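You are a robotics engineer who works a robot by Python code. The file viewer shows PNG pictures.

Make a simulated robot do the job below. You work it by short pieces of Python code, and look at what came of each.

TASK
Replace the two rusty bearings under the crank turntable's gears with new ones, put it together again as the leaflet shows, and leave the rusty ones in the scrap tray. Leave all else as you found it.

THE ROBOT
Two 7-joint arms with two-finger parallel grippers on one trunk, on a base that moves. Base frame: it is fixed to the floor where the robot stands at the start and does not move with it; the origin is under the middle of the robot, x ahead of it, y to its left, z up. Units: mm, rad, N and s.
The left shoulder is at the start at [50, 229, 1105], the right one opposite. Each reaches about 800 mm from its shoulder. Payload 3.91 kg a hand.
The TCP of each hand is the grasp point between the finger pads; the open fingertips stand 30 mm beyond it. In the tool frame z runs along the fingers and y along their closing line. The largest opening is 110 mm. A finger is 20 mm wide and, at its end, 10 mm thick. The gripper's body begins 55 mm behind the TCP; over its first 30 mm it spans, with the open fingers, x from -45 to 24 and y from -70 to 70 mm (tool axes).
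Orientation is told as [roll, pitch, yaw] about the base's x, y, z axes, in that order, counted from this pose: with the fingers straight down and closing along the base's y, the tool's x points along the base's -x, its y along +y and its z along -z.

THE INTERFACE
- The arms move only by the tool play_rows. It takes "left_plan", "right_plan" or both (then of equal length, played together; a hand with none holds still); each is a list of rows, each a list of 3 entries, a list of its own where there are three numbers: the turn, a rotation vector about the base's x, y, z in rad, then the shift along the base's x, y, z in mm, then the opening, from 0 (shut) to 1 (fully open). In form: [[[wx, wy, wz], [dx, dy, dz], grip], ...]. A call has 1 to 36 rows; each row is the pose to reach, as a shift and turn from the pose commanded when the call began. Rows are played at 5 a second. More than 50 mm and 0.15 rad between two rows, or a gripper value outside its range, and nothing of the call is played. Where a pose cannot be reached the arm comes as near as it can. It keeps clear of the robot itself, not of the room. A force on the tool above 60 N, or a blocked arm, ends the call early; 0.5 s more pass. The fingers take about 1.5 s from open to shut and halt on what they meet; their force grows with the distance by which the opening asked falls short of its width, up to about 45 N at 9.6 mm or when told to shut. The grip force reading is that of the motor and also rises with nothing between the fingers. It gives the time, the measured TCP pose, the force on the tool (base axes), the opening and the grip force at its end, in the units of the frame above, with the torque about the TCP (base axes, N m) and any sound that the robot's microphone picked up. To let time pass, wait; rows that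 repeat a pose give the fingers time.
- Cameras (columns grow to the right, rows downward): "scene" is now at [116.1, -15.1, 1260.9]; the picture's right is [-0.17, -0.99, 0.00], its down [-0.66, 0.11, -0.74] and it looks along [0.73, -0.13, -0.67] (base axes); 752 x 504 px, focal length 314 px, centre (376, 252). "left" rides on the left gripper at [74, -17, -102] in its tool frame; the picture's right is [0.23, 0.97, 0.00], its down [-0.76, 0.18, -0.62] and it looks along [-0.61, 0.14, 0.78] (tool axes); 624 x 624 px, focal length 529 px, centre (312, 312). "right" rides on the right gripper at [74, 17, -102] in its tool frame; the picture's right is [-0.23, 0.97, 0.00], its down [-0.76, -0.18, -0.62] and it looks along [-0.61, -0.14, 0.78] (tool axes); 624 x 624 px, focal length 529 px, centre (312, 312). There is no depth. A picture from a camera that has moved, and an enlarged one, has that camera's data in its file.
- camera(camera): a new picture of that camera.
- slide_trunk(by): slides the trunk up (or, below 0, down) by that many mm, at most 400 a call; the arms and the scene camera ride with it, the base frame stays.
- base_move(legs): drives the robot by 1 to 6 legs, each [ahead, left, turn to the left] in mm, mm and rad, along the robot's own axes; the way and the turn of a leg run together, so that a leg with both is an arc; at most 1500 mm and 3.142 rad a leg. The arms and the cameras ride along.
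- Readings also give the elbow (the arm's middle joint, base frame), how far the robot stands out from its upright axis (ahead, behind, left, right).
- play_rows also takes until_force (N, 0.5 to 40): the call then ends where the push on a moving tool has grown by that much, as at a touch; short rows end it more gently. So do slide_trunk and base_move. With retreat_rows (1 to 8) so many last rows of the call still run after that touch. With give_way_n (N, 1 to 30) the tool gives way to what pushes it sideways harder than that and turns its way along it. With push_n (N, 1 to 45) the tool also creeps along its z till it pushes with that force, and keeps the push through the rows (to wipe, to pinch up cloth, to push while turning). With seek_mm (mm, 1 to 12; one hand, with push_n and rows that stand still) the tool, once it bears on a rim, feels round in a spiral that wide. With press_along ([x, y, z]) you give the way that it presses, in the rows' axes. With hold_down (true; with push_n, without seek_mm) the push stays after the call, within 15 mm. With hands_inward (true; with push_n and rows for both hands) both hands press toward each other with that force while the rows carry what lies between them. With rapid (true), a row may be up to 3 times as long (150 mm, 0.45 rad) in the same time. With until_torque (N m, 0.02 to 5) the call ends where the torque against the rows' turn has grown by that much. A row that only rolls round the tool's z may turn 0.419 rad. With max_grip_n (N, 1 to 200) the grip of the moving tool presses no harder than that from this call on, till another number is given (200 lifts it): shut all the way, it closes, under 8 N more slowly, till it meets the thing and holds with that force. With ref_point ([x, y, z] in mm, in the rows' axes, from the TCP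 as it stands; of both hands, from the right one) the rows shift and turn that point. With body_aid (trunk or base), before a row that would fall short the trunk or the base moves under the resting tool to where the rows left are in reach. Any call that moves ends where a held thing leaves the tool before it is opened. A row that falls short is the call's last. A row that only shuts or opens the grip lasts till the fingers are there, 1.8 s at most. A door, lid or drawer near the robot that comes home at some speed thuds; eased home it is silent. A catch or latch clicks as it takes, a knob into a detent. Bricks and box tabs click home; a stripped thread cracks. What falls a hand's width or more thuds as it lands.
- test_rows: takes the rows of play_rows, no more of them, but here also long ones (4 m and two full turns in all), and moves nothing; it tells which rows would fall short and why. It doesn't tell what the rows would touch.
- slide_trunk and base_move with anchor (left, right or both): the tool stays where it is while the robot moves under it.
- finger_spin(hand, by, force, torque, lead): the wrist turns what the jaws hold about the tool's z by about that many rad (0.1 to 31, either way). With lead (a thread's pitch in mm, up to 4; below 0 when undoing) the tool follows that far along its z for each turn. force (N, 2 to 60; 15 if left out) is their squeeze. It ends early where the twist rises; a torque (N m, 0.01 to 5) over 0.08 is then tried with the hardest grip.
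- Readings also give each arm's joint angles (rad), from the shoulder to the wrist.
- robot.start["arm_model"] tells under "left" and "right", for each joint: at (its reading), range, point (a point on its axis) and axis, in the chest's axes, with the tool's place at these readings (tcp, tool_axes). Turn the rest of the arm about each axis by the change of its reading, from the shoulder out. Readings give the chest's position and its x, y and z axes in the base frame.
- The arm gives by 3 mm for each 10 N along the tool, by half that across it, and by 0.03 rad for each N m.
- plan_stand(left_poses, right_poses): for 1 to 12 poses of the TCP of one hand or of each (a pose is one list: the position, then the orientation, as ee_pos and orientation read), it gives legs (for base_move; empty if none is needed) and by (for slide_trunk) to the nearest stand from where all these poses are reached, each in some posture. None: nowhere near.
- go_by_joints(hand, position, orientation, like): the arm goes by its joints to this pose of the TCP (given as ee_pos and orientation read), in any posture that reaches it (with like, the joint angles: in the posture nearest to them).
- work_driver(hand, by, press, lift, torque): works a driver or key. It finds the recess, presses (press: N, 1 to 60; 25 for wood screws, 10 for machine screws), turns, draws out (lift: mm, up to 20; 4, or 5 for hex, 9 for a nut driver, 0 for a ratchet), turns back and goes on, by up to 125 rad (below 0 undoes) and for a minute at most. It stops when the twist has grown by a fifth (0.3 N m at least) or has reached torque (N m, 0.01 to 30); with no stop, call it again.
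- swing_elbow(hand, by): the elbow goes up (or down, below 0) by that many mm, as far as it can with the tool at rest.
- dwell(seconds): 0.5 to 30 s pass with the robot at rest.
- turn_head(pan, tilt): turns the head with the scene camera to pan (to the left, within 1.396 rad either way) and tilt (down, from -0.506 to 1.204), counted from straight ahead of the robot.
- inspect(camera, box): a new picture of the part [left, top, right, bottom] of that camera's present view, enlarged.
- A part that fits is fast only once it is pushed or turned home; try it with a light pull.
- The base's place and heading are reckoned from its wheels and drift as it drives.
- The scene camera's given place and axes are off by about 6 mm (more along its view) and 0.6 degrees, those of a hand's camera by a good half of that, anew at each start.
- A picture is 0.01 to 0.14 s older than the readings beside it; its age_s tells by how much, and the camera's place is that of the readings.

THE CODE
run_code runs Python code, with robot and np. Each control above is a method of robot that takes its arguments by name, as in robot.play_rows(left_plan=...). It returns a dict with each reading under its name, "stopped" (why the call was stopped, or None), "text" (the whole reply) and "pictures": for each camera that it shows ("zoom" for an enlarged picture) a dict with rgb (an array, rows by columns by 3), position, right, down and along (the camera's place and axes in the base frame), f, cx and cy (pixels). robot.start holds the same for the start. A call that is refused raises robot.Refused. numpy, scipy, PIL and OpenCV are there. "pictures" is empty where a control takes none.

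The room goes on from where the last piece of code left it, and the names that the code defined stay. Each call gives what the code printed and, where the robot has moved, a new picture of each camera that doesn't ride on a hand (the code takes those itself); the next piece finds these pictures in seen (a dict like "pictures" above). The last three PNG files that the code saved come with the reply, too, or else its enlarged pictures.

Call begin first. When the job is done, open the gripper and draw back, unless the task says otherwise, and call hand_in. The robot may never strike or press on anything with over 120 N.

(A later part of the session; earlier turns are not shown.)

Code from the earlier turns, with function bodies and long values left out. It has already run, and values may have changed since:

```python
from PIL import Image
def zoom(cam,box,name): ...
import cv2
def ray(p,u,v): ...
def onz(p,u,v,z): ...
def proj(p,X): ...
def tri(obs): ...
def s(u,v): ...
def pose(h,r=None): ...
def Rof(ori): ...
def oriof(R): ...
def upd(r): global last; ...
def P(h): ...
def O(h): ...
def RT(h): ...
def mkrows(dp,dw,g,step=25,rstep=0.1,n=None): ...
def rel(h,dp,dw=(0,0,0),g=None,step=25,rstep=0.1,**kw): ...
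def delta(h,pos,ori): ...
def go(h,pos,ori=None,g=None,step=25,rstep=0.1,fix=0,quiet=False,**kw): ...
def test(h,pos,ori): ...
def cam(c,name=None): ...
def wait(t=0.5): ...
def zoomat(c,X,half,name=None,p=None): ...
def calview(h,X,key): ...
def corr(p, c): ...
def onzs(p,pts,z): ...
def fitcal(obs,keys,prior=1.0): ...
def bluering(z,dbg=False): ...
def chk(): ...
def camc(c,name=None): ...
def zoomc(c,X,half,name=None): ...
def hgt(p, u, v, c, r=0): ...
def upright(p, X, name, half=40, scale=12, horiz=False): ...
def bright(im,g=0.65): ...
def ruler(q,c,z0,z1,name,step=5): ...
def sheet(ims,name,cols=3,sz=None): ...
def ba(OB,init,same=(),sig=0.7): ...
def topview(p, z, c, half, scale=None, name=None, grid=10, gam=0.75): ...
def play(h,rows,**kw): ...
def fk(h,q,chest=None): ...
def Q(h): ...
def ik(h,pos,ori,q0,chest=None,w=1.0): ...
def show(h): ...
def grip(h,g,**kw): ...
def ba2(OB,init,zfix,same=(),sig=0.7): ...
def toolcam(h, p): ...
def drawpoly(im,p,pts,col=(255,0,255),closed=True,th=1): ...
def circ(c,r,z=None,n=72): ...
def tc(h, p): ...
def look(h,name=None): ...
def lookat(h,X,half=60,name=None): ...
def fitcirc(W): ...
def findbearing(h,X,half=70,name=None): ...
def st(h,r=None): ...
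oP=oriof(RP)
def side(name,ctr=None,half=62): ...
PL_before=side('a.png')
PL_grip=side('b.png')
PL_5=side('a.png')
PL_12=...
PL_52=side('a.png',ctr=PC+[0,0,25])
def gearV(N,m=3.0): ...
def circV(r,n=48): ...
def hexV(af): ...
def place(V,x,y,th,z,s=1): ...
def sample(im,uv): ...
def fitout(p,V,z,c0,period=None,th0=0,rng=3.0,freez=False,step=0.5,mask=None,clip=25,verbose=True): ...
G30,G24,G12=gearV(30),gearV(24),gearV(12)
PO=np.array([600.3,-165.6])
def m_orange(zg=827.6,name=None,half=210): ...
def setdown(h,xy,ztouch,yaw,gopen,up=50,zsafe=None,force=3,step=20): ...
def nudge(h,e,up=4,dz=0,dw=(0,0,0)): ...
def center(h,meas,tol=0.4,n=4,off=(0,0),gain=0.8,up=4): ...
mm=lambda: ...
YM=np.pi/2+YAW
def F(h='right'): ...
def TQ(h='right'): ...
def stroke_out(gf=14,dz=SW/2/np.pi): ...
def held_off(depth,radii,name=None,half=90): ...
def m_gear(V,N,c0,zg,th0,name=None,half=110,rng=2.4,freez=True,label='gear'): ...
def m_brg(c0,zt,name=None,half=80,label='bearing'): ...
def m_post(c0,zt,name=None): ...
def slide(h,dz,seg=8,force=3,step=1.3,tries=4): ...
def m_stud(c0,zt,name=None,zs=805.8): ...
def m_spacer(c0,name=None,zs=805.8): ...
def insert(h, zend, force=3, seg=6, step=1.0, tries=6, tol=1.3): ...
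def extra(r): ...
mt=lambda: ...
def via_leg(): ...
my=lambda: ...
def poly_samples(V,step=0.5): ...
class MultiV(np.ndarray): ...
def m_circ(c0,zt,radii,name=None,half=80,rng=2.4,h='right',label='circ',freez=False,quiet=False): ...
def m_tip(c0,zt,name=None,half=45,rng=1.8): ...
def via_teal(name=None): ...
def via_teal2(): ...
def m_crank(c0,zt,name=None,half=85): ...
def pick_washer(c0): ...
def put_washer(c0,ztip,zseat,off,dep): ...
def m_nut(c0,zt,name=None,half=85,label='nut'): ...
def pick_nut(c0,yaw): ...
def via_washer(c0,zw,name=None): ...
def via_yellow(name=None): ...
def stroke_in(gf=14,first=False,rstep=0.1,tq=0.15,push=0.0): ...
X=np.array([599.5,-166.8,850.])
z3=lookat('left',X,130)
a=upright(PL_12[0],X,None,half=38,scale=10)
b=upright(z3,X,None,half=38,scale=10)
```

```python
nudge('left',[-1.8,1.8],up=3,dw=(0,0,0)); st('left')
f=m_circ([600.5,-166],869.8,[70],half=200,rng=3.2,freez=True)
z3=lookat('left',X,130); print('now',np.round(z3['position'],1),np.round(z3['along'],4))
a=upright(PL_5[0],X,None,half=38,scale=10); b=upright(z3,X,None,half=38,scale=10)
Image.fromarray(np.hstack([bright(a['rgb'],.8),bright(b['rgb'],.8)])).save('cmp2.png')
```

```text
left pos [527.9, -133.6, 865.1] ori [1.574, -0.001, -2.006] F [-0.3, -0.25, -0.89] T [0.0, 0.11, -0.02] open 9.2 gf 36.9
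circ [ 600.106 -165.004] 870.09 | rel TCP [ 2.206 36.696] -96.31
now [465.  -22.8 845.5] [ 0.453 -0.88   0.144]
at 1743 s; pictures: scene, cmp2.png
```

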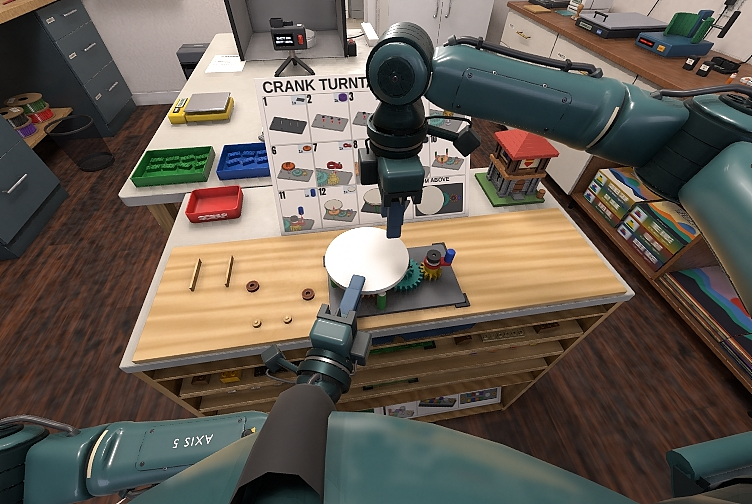

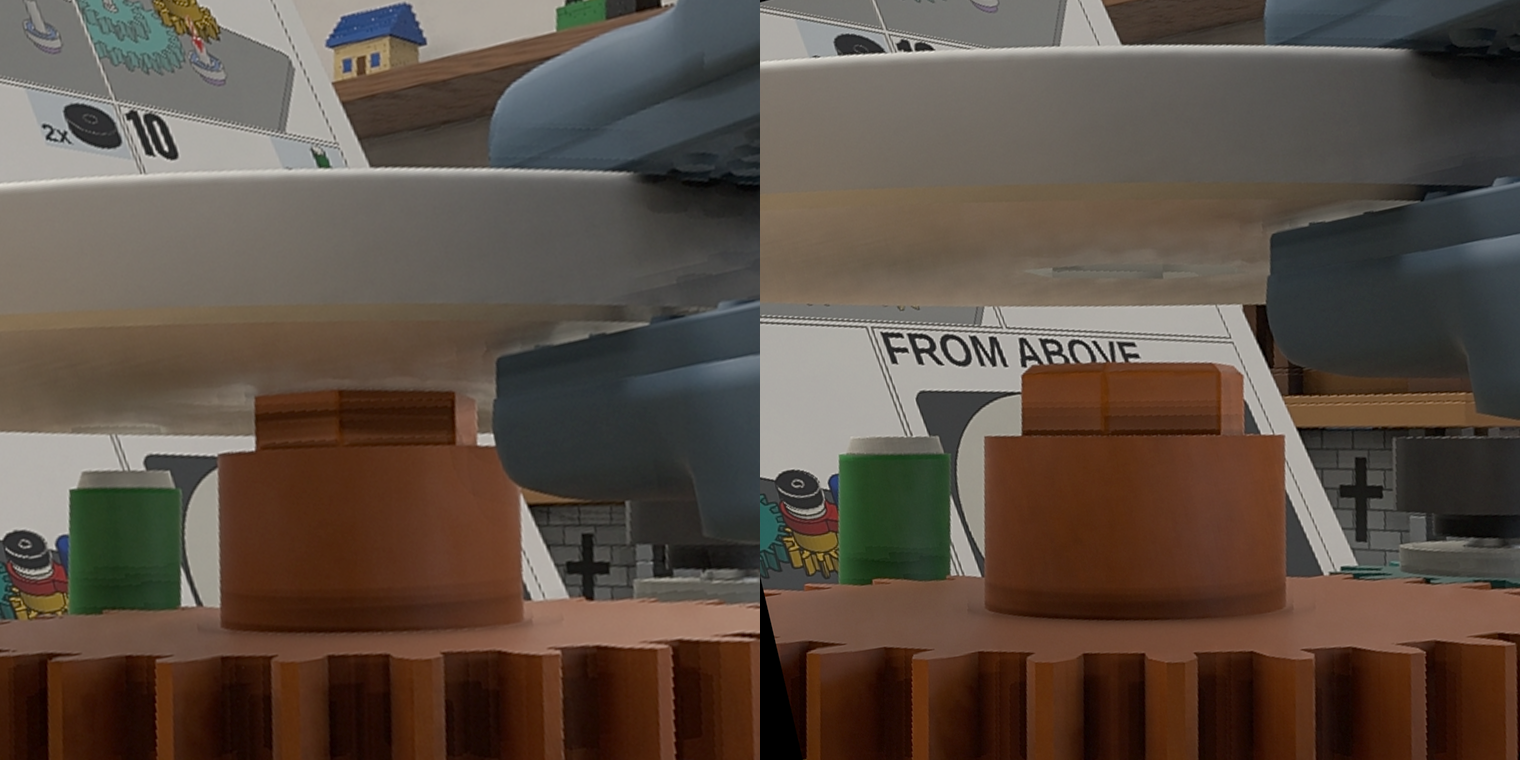

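```python
def hubmeas(p,zs=(835,837,839,841)):
    X=np.array([599.5,-166.8,838.]); sc=20
    q=upright(p,X,None,half=20,scale=sc); im=q['rgb'].astype(float)
    s=(im[...,0]-im[...,2])/(im.sum(2)+30)   # orangeness
    n=im.shape[0]; rows=slice(n//2-int(4.5*sc),n//2-int(2.0*sc))
    pr=s[rows].mean(0); g=np.gradient(cv2.GaussianBlur(pr[None],(0,0),1.5)[0])
    def pk(lo,hi,sg):
        i=lo+np.argmax(sg*g[lo:hi]); w=np.clip(sg*g[i-5:i+6],0,None); return (w*np.arange(i-5,i+6)).sum()/w.sum()
    l=pk(50,150,1); r=pk(650,750,-1)
    D=q['f']/sc; wid=(r-l)/sc; Dt=D*30/wid
    d=q['along']+q['right']*((l+r)/2-n/2)/q['f']; v=d*Dt
    return np.round([wid,D,Dt,v[0],v[1]],2)
for nm,T in [('before',PL_before),('grip',PL_grip),('5',PL_5),('12',PL_12)]:
    print(nm,hubmeas(T[0]))
for i in range(2): print('now',hubmeas(lookat('left',X,130)))
print('now170',hubmeas(side(None)[0]))
```

```text
before [  29.51  195.19  198.41  135.31 -144.93]
grip [  28.43  195.38  206.13  141.29 -149.94]
5 [  28.56  196.89  206.79  141.17 -151.09]
12 [  29.79  197.18  198.56  135.21 -145.34]
now [  29.92  197.22  197.74  135.28 -144.03]
now [  29.92  197.22  197.73  135.27 -144.03]
now170 [  29.85  197.22  198.21  135.6  -144.37]
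at 1743 s; pictures: 1915_zoom.png, 1916_zoom.png, 1917_zoom.png
```

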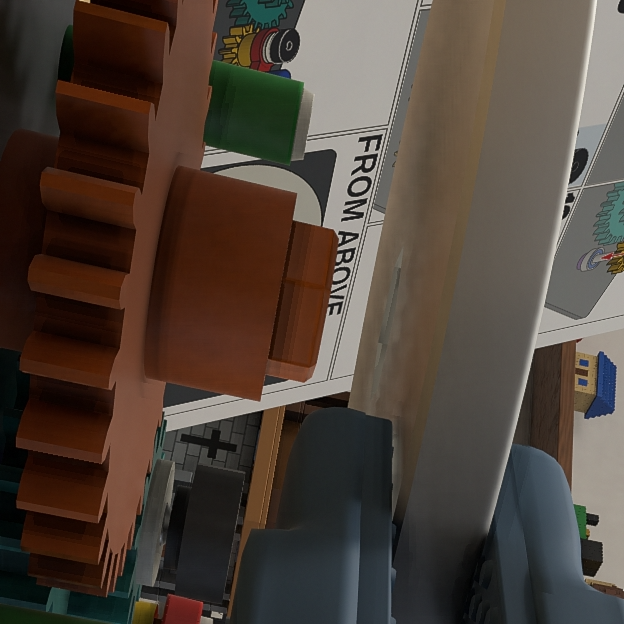

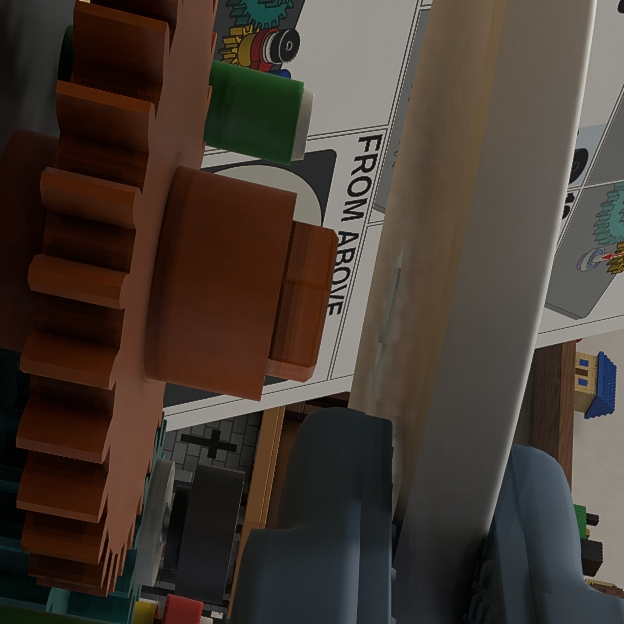

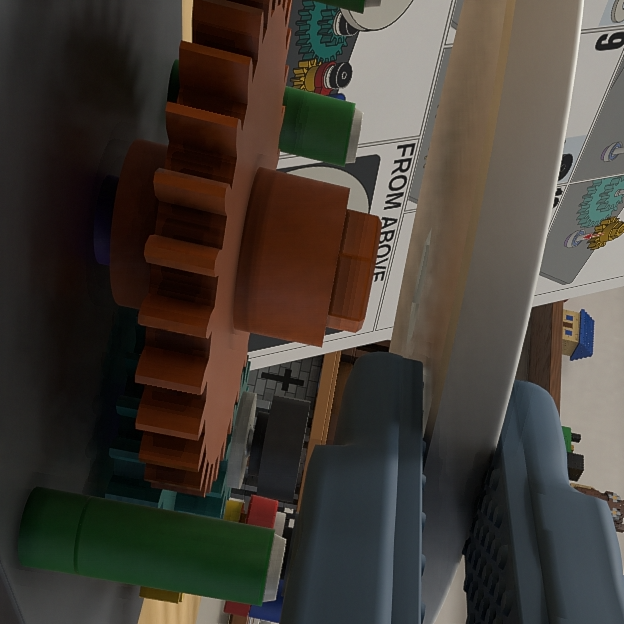

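```python
r=rel('left',[0.1,0.2,-6],step=1.5,until_force=2.5); wait(); st('left'); print(r['stopped'])
z3=lookat('left',X,130); print('now',hubmeas(z3))
b=upright(z3,np.array([599.5,-166.8,850.]),None,half=38,scale=10); Image.fromarray(bright(b['rgb'],.7)).save('s.png')
```

```text
left pos [528.2, -132.6, 858.1] ori [1.574, -0.001, -2.006] F [0.14, -0.09, -0.81] T [0.03, 0.06, 0.0] open 9.2 gf 37.2
None
now [  29.95  197.61  197.94  135.51 -144.29]
at 1745 s; pictures: scene, s.png
```

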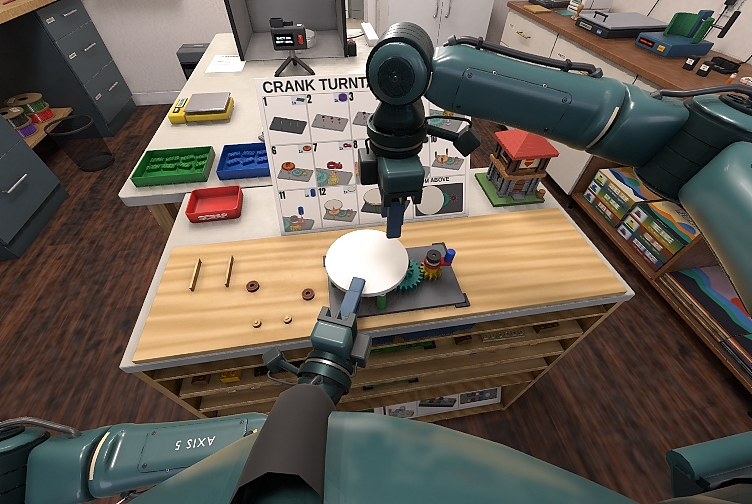

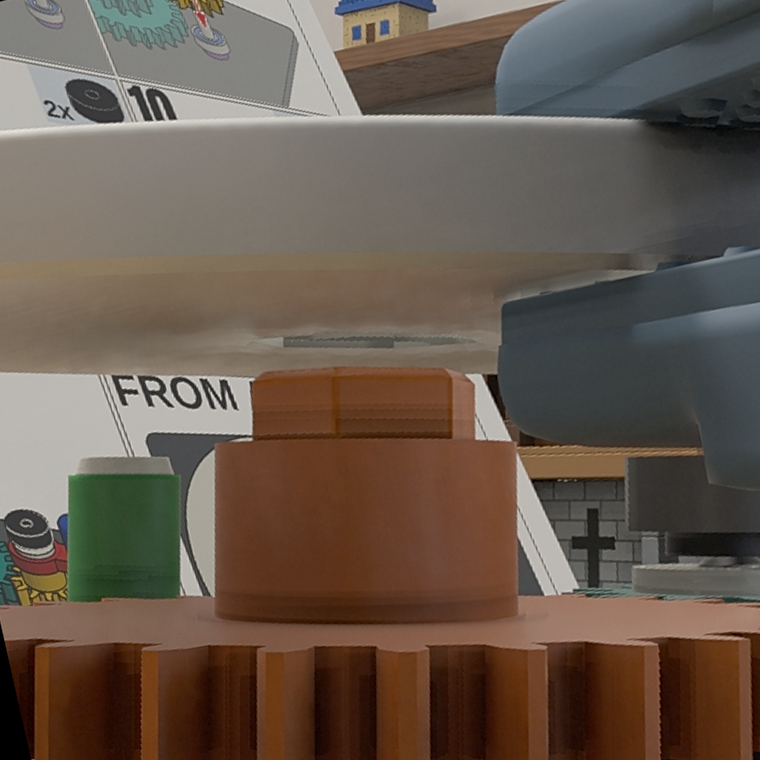

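```python
r=rel('left',[0.0,0.1,-5.5],step=0.8,until_force=2.5); wait(); st('left'); print(r['stopped'])
z3=lookat('left',X,130)
b=upright(z3,np.array([599.5,-166.8,850.]),None,half=38,scale=10); Image.fromarray(bright(b['rgb'],.7)).save('s.png')
```

```text
> stopped in row 7 (left hand): touch
left pos [528.8, -134.1, 854.9] ori [1.574, -0.001, -2.003] F [0.46, 0.33, 0.65] T [-0.03, -0.02, 0.04] open 9.2 gf 37.1
stopped in row 7 (left hand): the force on the tool changed by as much as was asked; the commanded pose now lies on the row's line, as far along as the tool got
at 1748 s; pictures: scene, s.png
```

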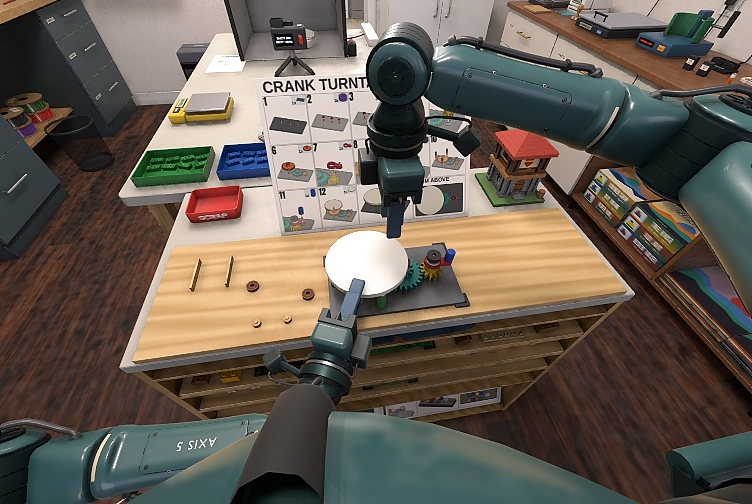

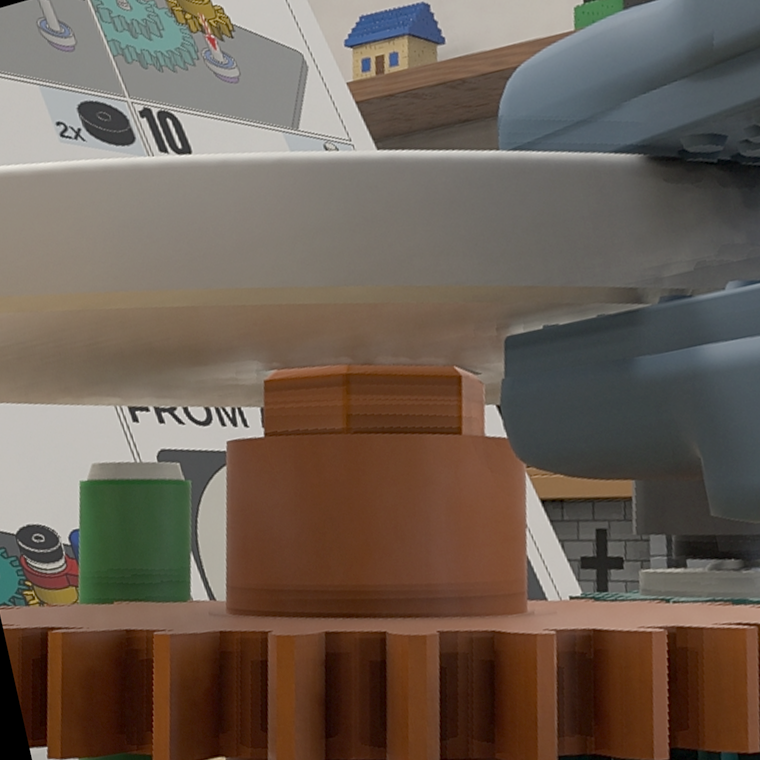

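```python
f=m_circ([600,-165.5],859.5,[70],half=200,rng=2.4,freez=True)
for i in range(3): wait(); print(F('left'),TQ('left'))
r=rel('left',[0.3,0.3,-2],step=0.4,until_force=3); wait(); st('left'); print(r['stopped'])
z3=lookat('left',X,130)
b=upright(z3,np.array([599.5,-166.8,850.]),None,half=38,scale=10); Image.fromarray(bright(b['rgb'],.7)).save('s.png')
```

```text
circ [ 600.341 -164.473] 860.68 | rel TCP [ 2.541 37.127] -105.72
[0.4  0.28 1.38] [-0.07 -0.06  0.02]
[0.12 0.28 0.94] [-0.02 -0.08  0.  ]
[0.01 0.19 0.81] [-0.01 -0.05  0.  ]
   > stopped in row 6 (left hand): touch
left pos [527.0, -131.6, 853.8] ori [1.578, 0.002, -2.005] F [0.75, 0.09, 1.59] T [-0.08, -0.19, 0.0] open 9.2 gf 37.6
stopped in row 6 (left hand): the force on the tool changed by as much as was asked; the commanded pose now lies on the row's line, as far along as the tool got
at 1752 s; pictures: scene, s.png
```

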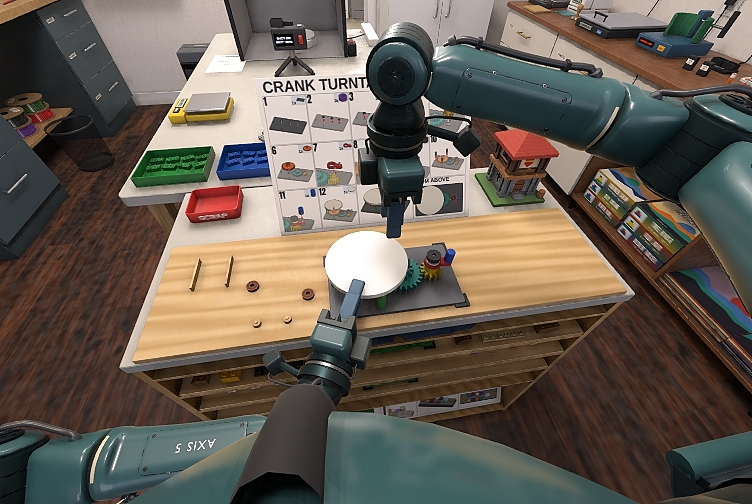

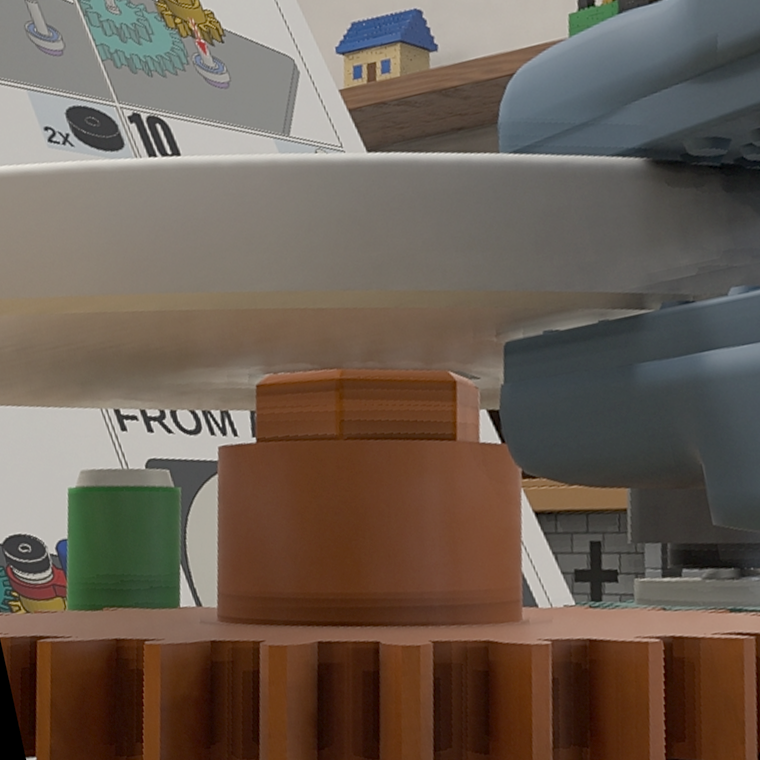

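```python
nudge('left',[0.5,-1.2],up=2.5,dz=2.0); st('left')
f=m_circ([600,-165.5],862.5,[70],half=200,rng=2.4,freez=True)
r=rel('left',[0,0,-5],step=0.7,until_force=2.5); wait(); st('left'); print(r['stopped'])
f=m_circ([600,-165.5],859.5,[70],half=200,rng=2.4,freez=True)
z3=lookat('left',X,130)
b=upright(z3,np.array([599.5,-166.8,850.]),None,half=38,scale=10); Image.fromarray(bright(b['rgb'],.7)).save('s.png')
```

```text
left pos [529.1, -134.0, 855.1] ori [1.569, 0.0, -2.008] F [0.12, -0.08, -0.64] T [0.02, 0.02, 0.02] open 9.2 gf 37.6
circ [ 599.945 -165.088] 860.79 | rel TCP [ 2.045 36.512] -105.61
   > stopped in row 4 (left hand): touch
left pos [529.1, -133.6, 854.8] ori [1.572, -0.001, -2.004] F [0.43, 0.17, 0.62] T [-0.02, -0.08, 0.0] open 9.2 gf 36.8
stopped in row 4 (left hand): the force on the tool changed by as much as was asked; the commanded pose now lies on the row's line, as far along as the tool got
circ [ 600.396 -165.695] 860.5 | rel TCP [ 2.596 35.905] -105.9
at 1755 s; pictures: scene, s.png
```

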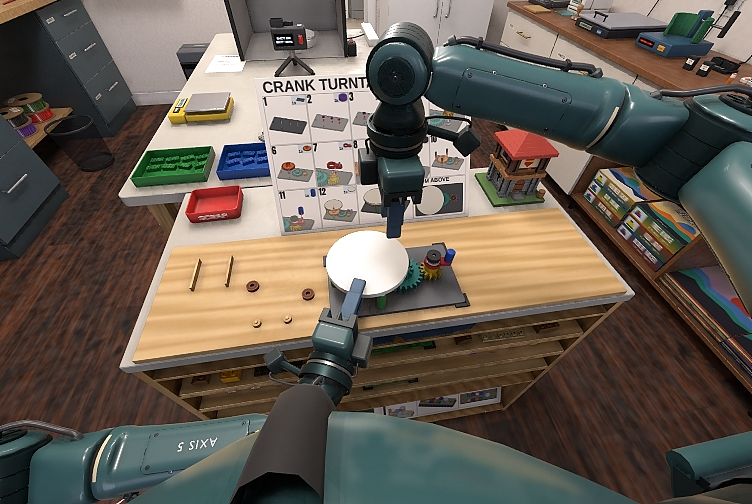

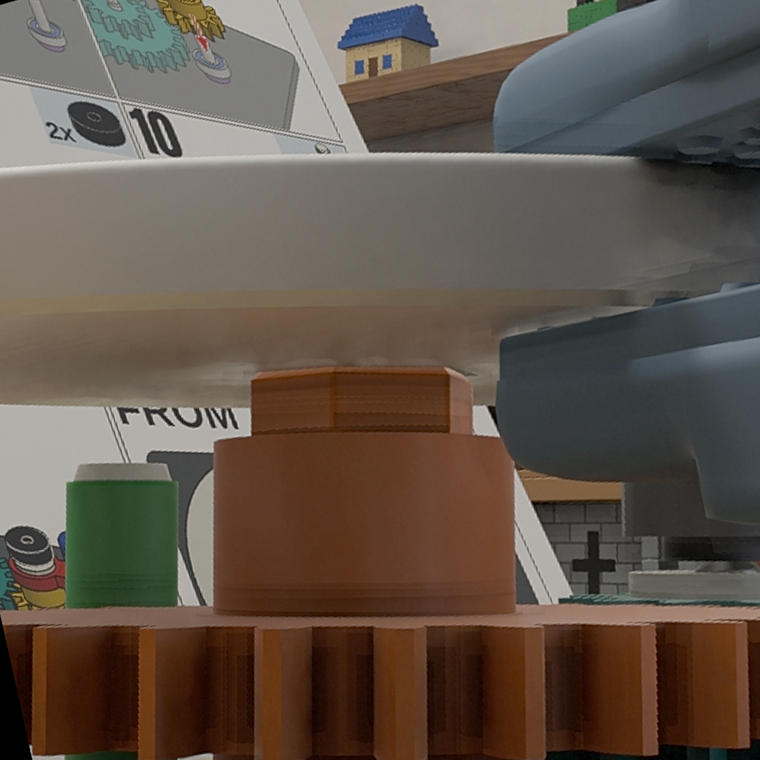

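```python
Xh=np.array([599.5,-166.8,851.])
za=lookat('left',Xh,52)
rel('left',[0,0,3.0],step=1); wait(); st('left')
zb=lookat('left',Xh,52)
ims=[]
for p in (za,zb,PL_12[0]):
    q=upright(p,Xh+[0,0,1],None,half=16,scale=40)['rgb'][380:820]
    g=q.astype(float); g=(g-np.percentile(g,2))/(np.percentile(g,98)-np.percentile(g,2)); ims.append((np.clip(g,0,1)**0.8*255).astype(np.uint8))
Image.fromarray(np.vstack(ims)).save('s.png')
```

```text
left pos [528.8, -133.9, 857.2] ori [1.569, -0.002, -2.002] F [0.34, -0.19, -1.05] T [0.03, 0.03, 0.01] open 9.2 gf 37.3
at 1757 s; pictures: scene, s.png
```

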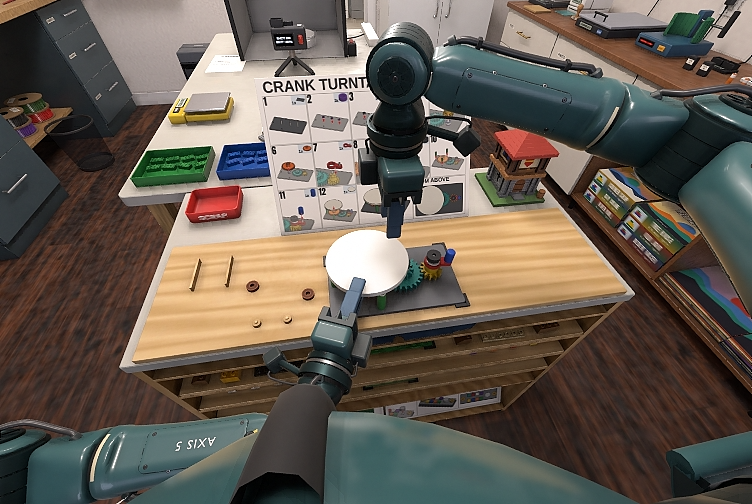

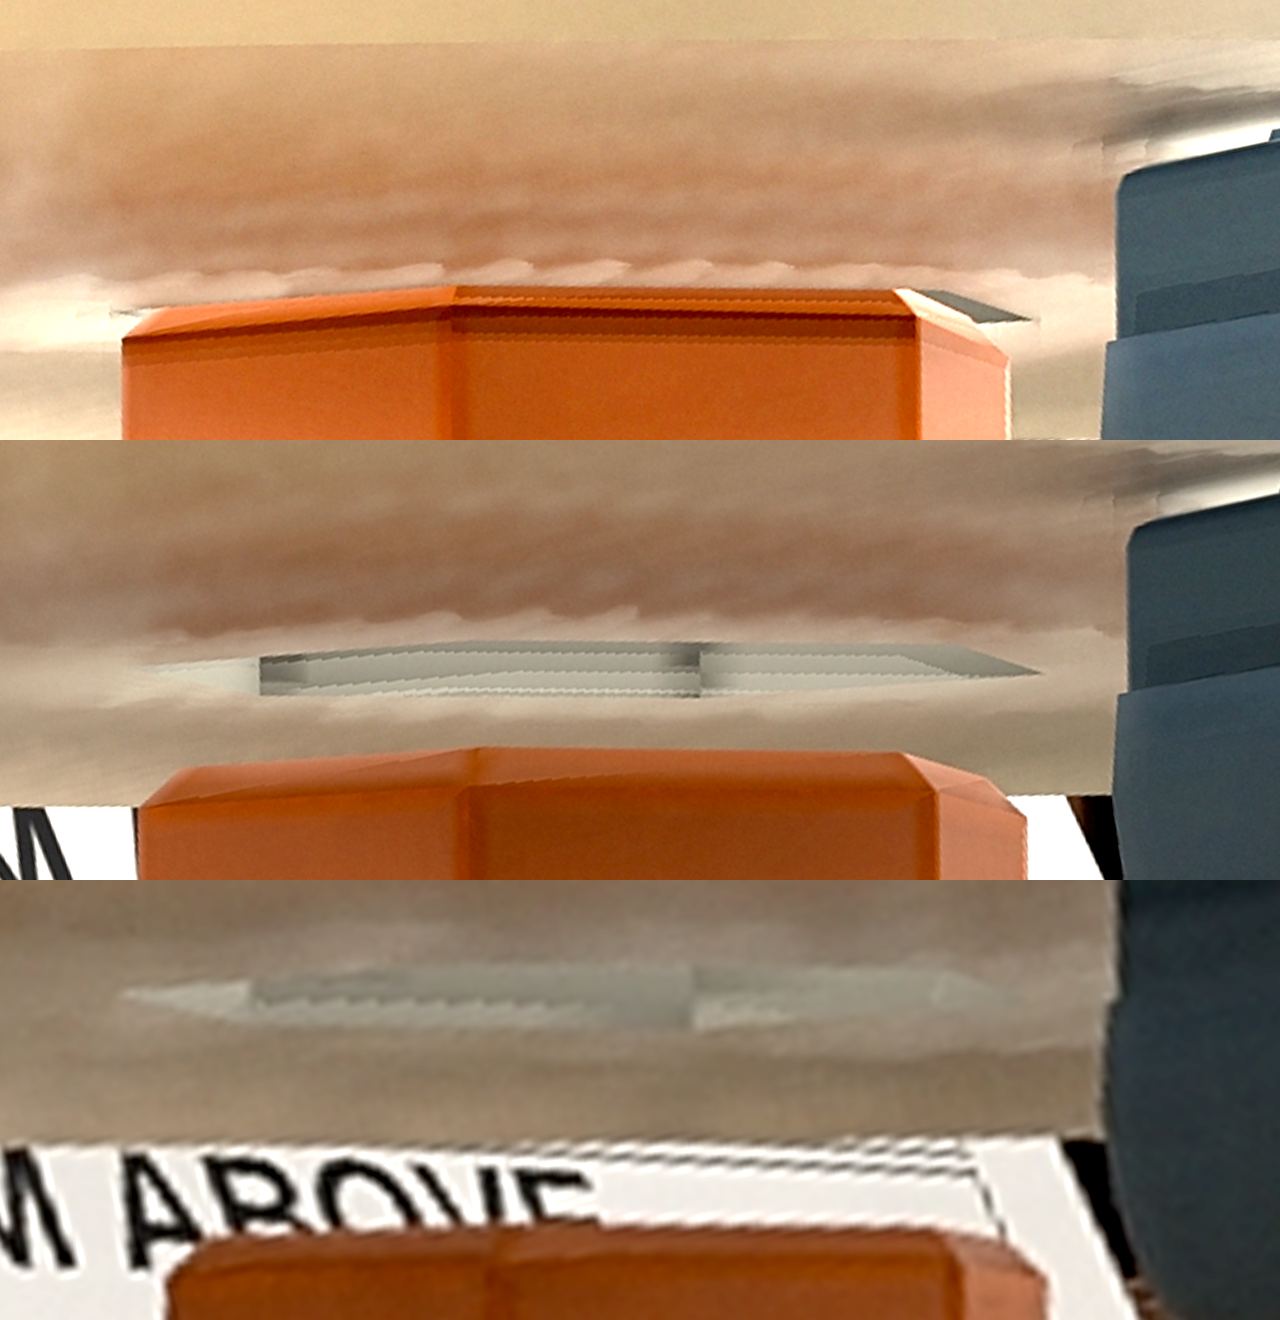

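```python
def m_pl(zt,name=None):
    return m_circ([600,-165.5],zt,[70],half=200,rng=2.4,freez=True,name=name,label='platter')
fa=m_pl(863.5)
rel('left',[0,0,14],step=4); rel('left',[0,125,0],step=15); wait(); st('left')
z=lookat('right',[PO[0],PO[1],835],140)
fo=fitout(z,G30,827.6,PO,np.radians(12),np.radians(-91.2),rng=2.4,freez=True,verbose=False)
im=bright(z['rgb']).copy(); drawpoly(im,z,place(G30,*fo)); Image.fromarray(im).save('o.png')
print('gear',fo[:2],np.degrees(fo[2]),fo[3],'rel',fo[:2]-P('right')[:2],fo[3]-P('right')[2])
zh=lookat('right',[PO[0],PO[1],851],52)
topview(zh,850.6,PO,18,scale=22,grid=5,name='t.png');
```

```text
platter [ 600.266 -165.37 ] 863.25 | rel TCP [ 2.366 36.33 ] -103.15
left pos [527.2, -10.1, 869.5] ori [1.568, -0.002, -2.005] F [-0.03, 0.05, -0.97] T [0.04, 0.08, -0.03] open 9.2 gf 36.7
gear [ 600.371 -165.61 ] -91.37773993321059 827.8415640467904 rel [ 2.471 35.99 ] -138.5584359532096
at 1761 s; pictures: scene, o.png, t.png
```

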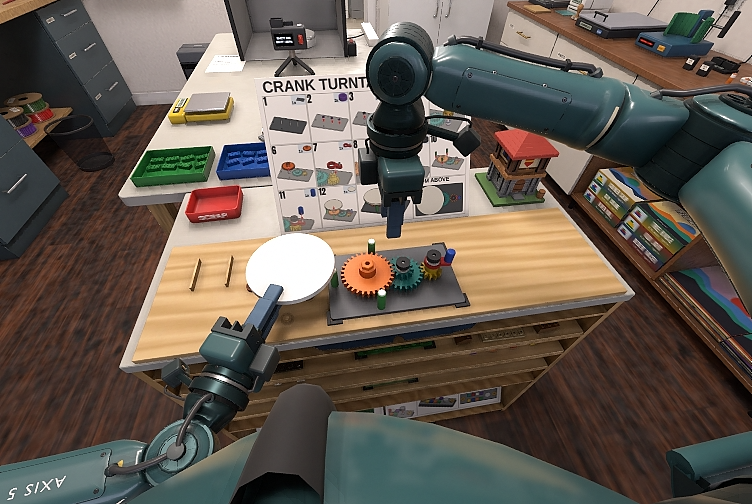

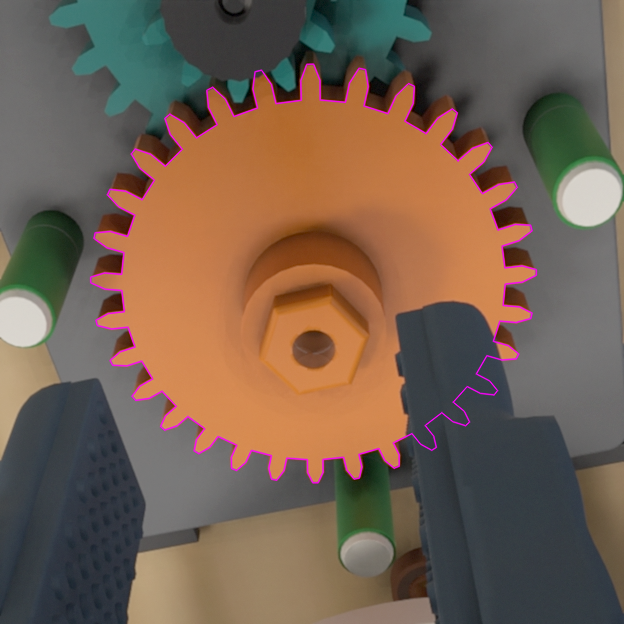

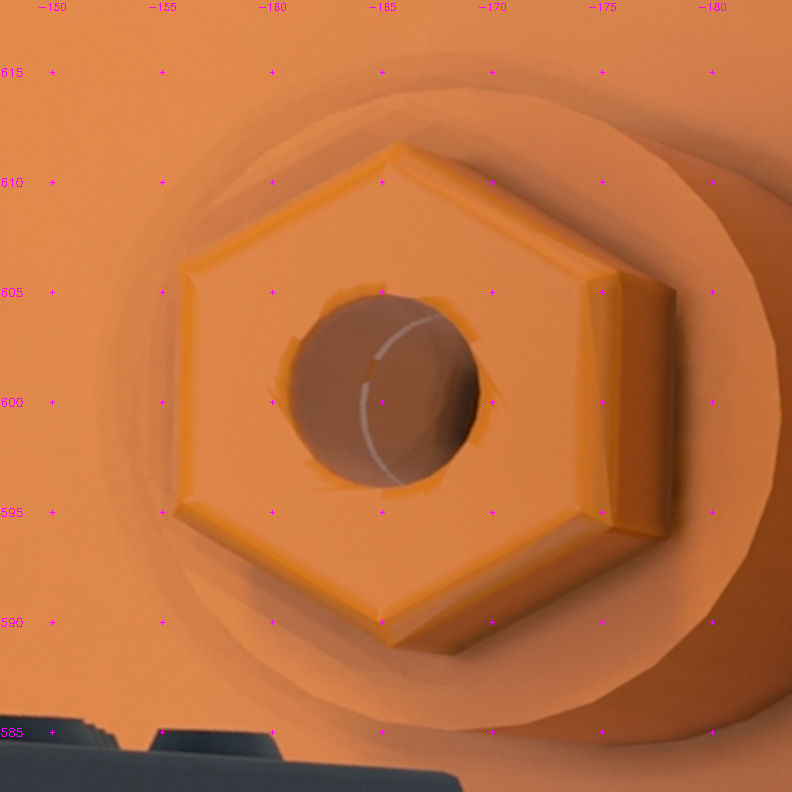

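```python
rel('left',[1.2,-123.8,0],step=15); wait(); st('left')
rel('left',[0,0,-11],step=3,until_force=3); wait(); st('left')
fa=m_pl(P('left')[2]+6)
def sockview(name='s.png'):
    p=lookat('left',Xh,52)
    q=upright(p,Xh+[0,0,1],None,half=16,scale=40)['rgb'][330:900]
    g=q.astype(float); g=(g-np.percentile(g,2))/(np.percentile(g,98)-np.percentile(g,2)); im=(np.clip(g,0,1)**0.8*255).astype(np.uint8)
    if name: Image.fromarray(im).save(name)
    return im
sockview();
```

```text
left pos [530.3, -133.2, 871.7] ori [1.568, -0.001, -2.004] F [-0.03, -0.3, -0.72] T [0.02, 0.1, -0.02] open 9.2 gf 36.9
left pos [529.5, -134.0, 861.3] ori [1.568, -0.001, -2.004] F [-0.12, 0.05, -0.96] T [0.01, 0.04, -0.02] open 9.2 gf 37.2
platter [ 601.995 -165.543] 865.69 | rel TCP [ 4.095 36.157] -100.71
at 1765 s; pictures: scene, s.png
```

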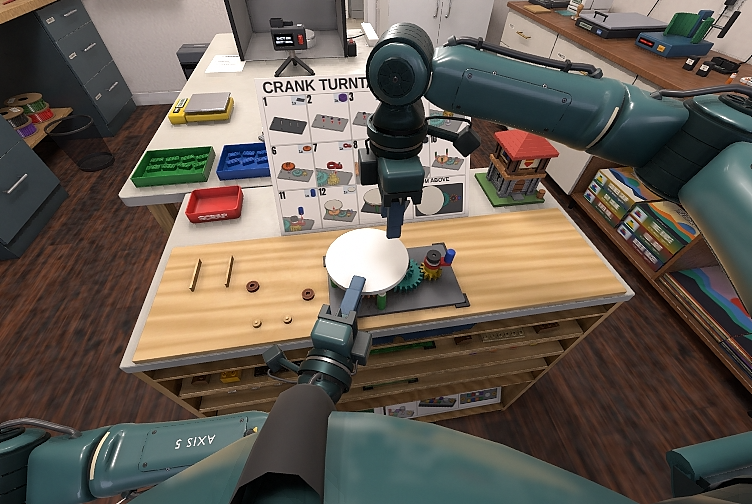

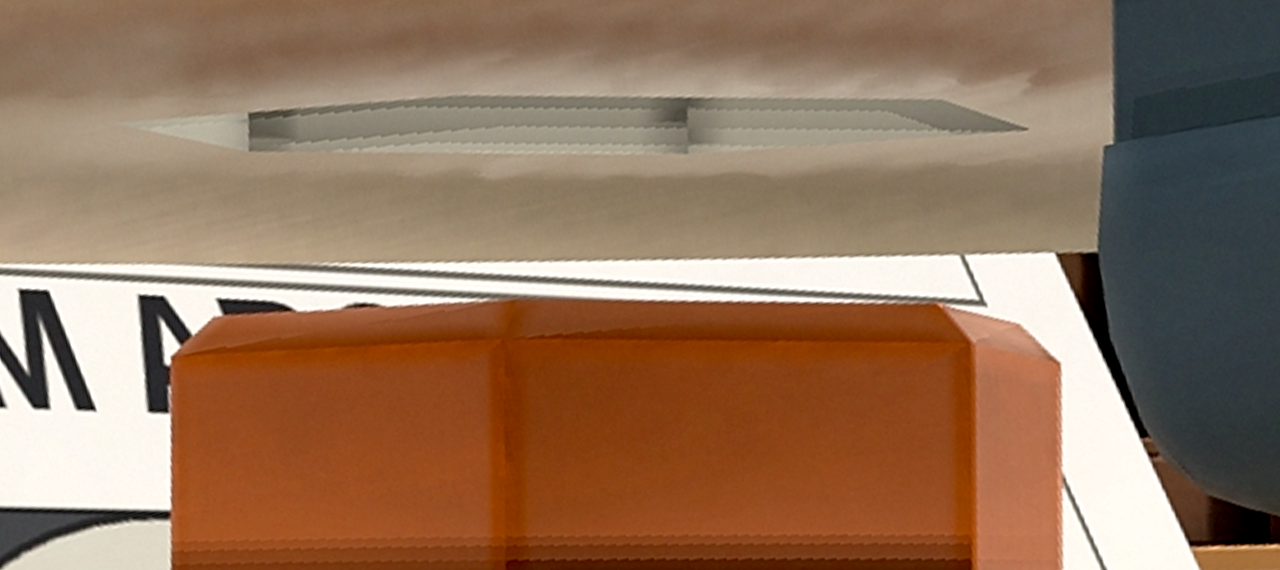

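```python
TG=np.array([600.37,-165.3])
nudge('left',TG-fa[:2],up=2.5,dz=-3.0); st('left')
fa=m_pl(862.7); sockview();
```

```text
left pos [529.1, -133.8, 856.4] ori [1.568, -0.001, -2.004] F [-0.39, -0.47, -0.67] T [0.01, 0.08, 0.01] open 9.2 gf 36.9
platter [ 600.763 -165.25 ] 863.09 | rel TCP [ 2.863 36.45 ] -103.31
at 1766 s; pictures: scene, s.png
```

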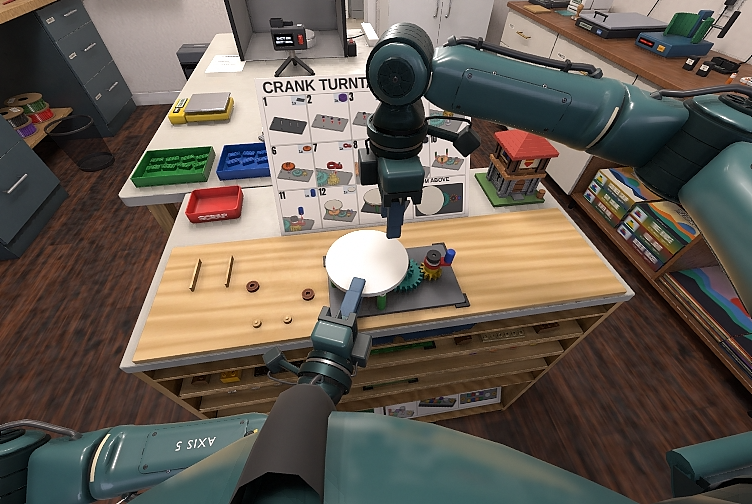

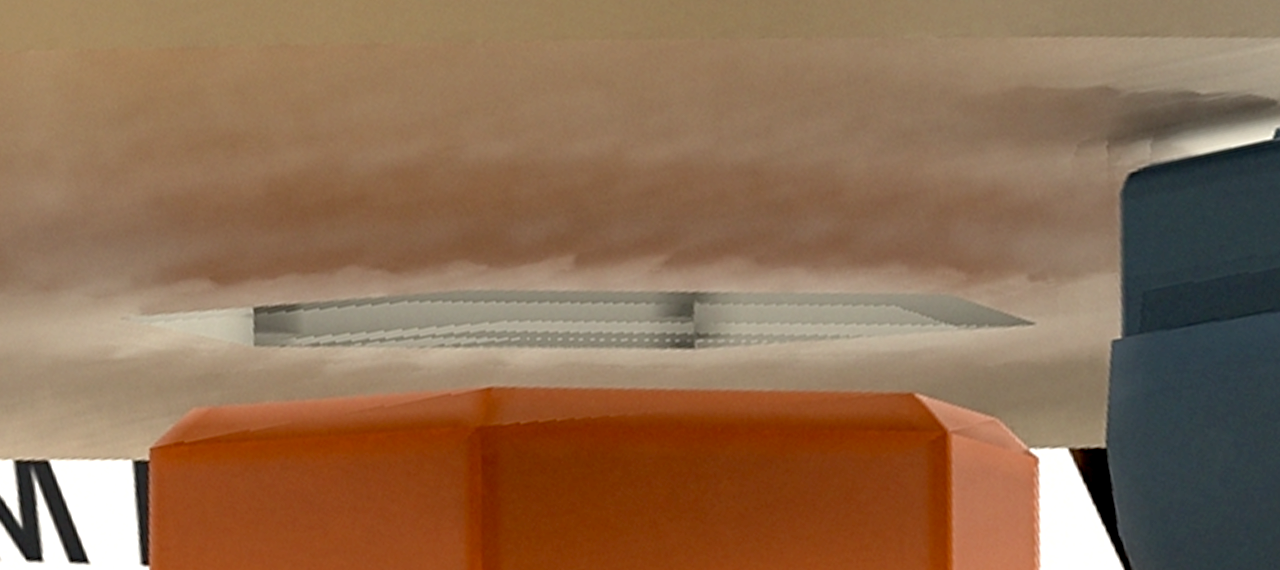

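```python
rel('left',[-0.45,-0.1,-1.2],step=0.5); wait()
fa=m_pl(862); a=sockview(None)
r=rel('left',[0,0,-4.5],step=0.6,until_force=5); wait(); st('left'); print(r['stopped'])
fa=m_pl(859.5); b=sockview(None)
Image.fromarray(np.vstack([a,b])).save('s.png')
```

```text
platter [ 599.71  -166.064] 861.41 | rel TCP [ 1.81  35.636] -104.99
   > stopped in row 8 (left hand): touch
left pos [527.7, -134.0, 854.5] ori [1.577, 0.005, -2.004] F [-0.2, 0.06, 1.8] T [-0.07, -0.18, -0.03] open 9.2 gf 37.0
stopped in row 8 (left hand): the force on the tool changed by as much as was asked; the commanded pose now lies on the row's line, as far along as the tool got
platter [ 599.696 -165.003] 860.86 | rel TCP [ 1.996 36.697] -105.64
at 1771 s; pictures: scene, s.png
```

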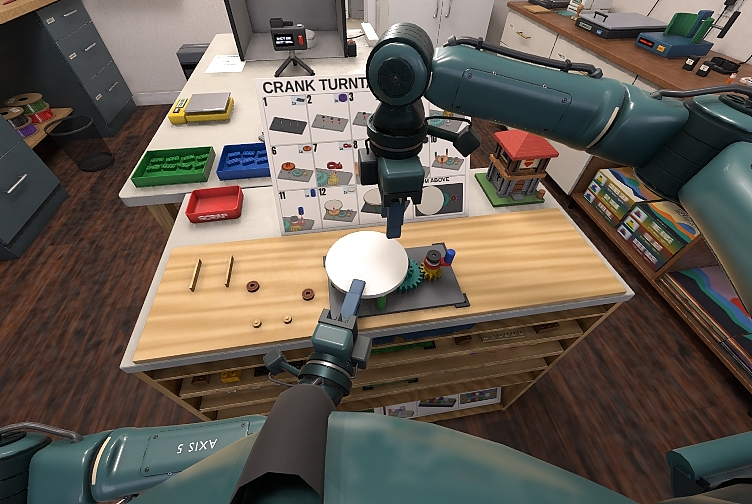

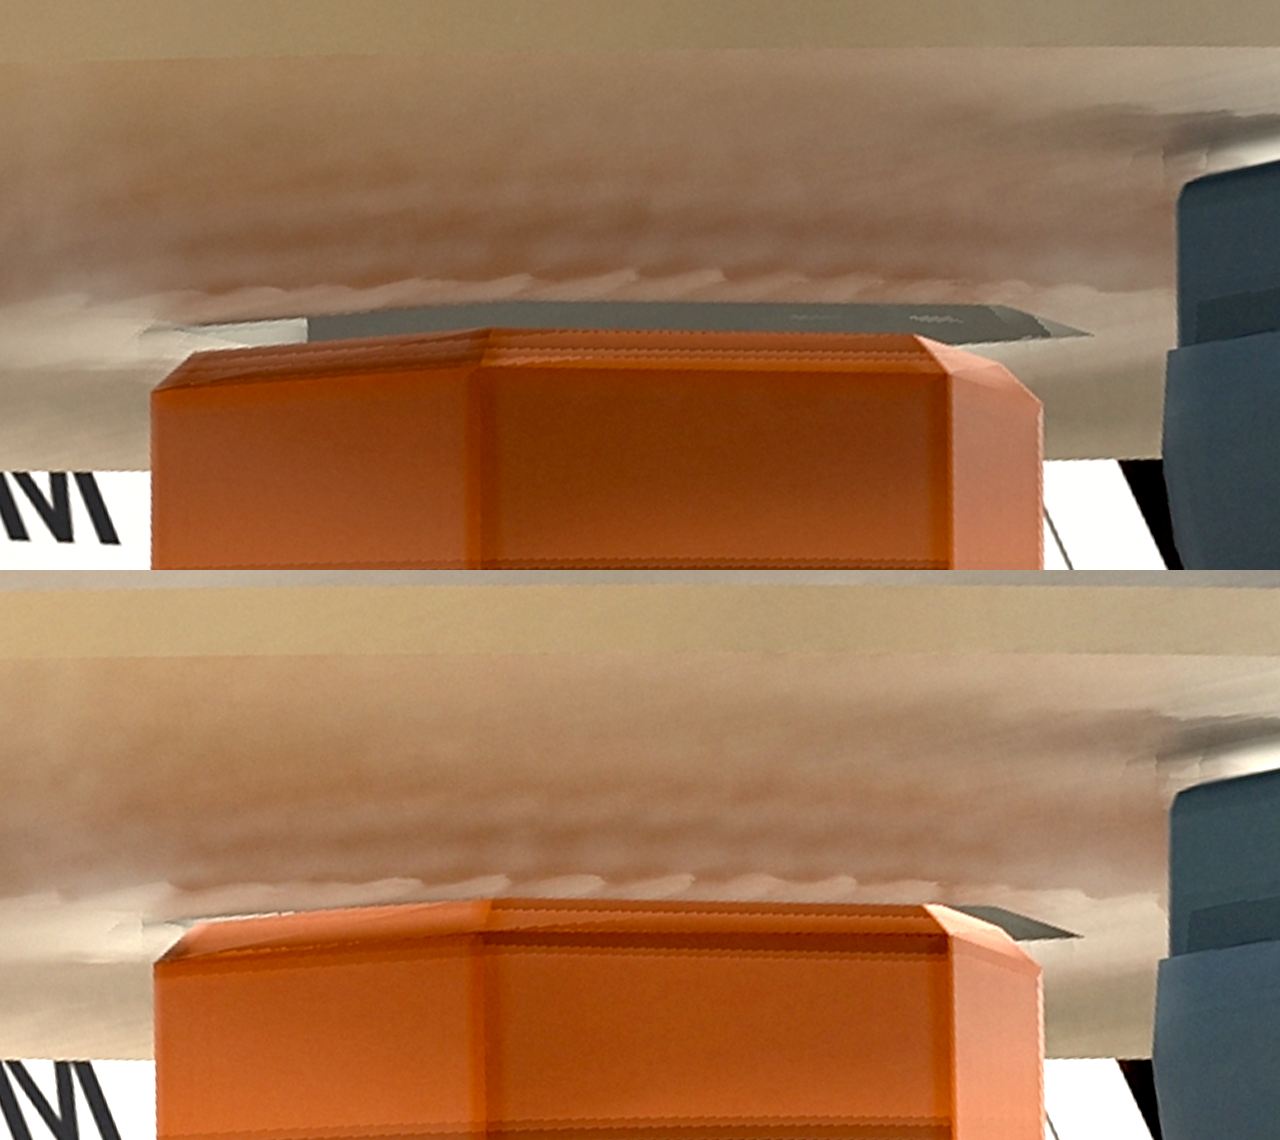

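```python
ims=[]
for i in range(3):
    rel('left',[0.35,0.1,0],step=0.2); wait(); print(P('left'),F('left'),TQ('left'))
    fa=m_pl(860); ims.append(sockview(None)[200:520])
    if F('left')[2]<0: break
Image.fromarray(np.vstack(ims)).save('s.png')
```

```text
[ 528.7 -132.5  854.2] [-0.19 -0.02  0.9 ] [-0.04 -0.07 -0.01]
platter [ 599.675 -165.014] 861.07 | rel TCP [ 1.875 36.686] -105.43
[ 529.3 -133.6  854.2] [-0.46 -0.16  0.81] [ 0.03 -0.02 -0.02]
platter [ 600.541 -165.118] 861.09 | rel TCP [ 2.741 36.582] -105.41
[ 529.3 -133.1  853.9] [-0.4  -1.   -0.02] [-0.04 -0.1  -0.03]
platter [ 600.541 -164.875] 860.97 | rel TCP [ 2.741 36.825] -105.53
at 1774 s; pictures: scene, s.png
```

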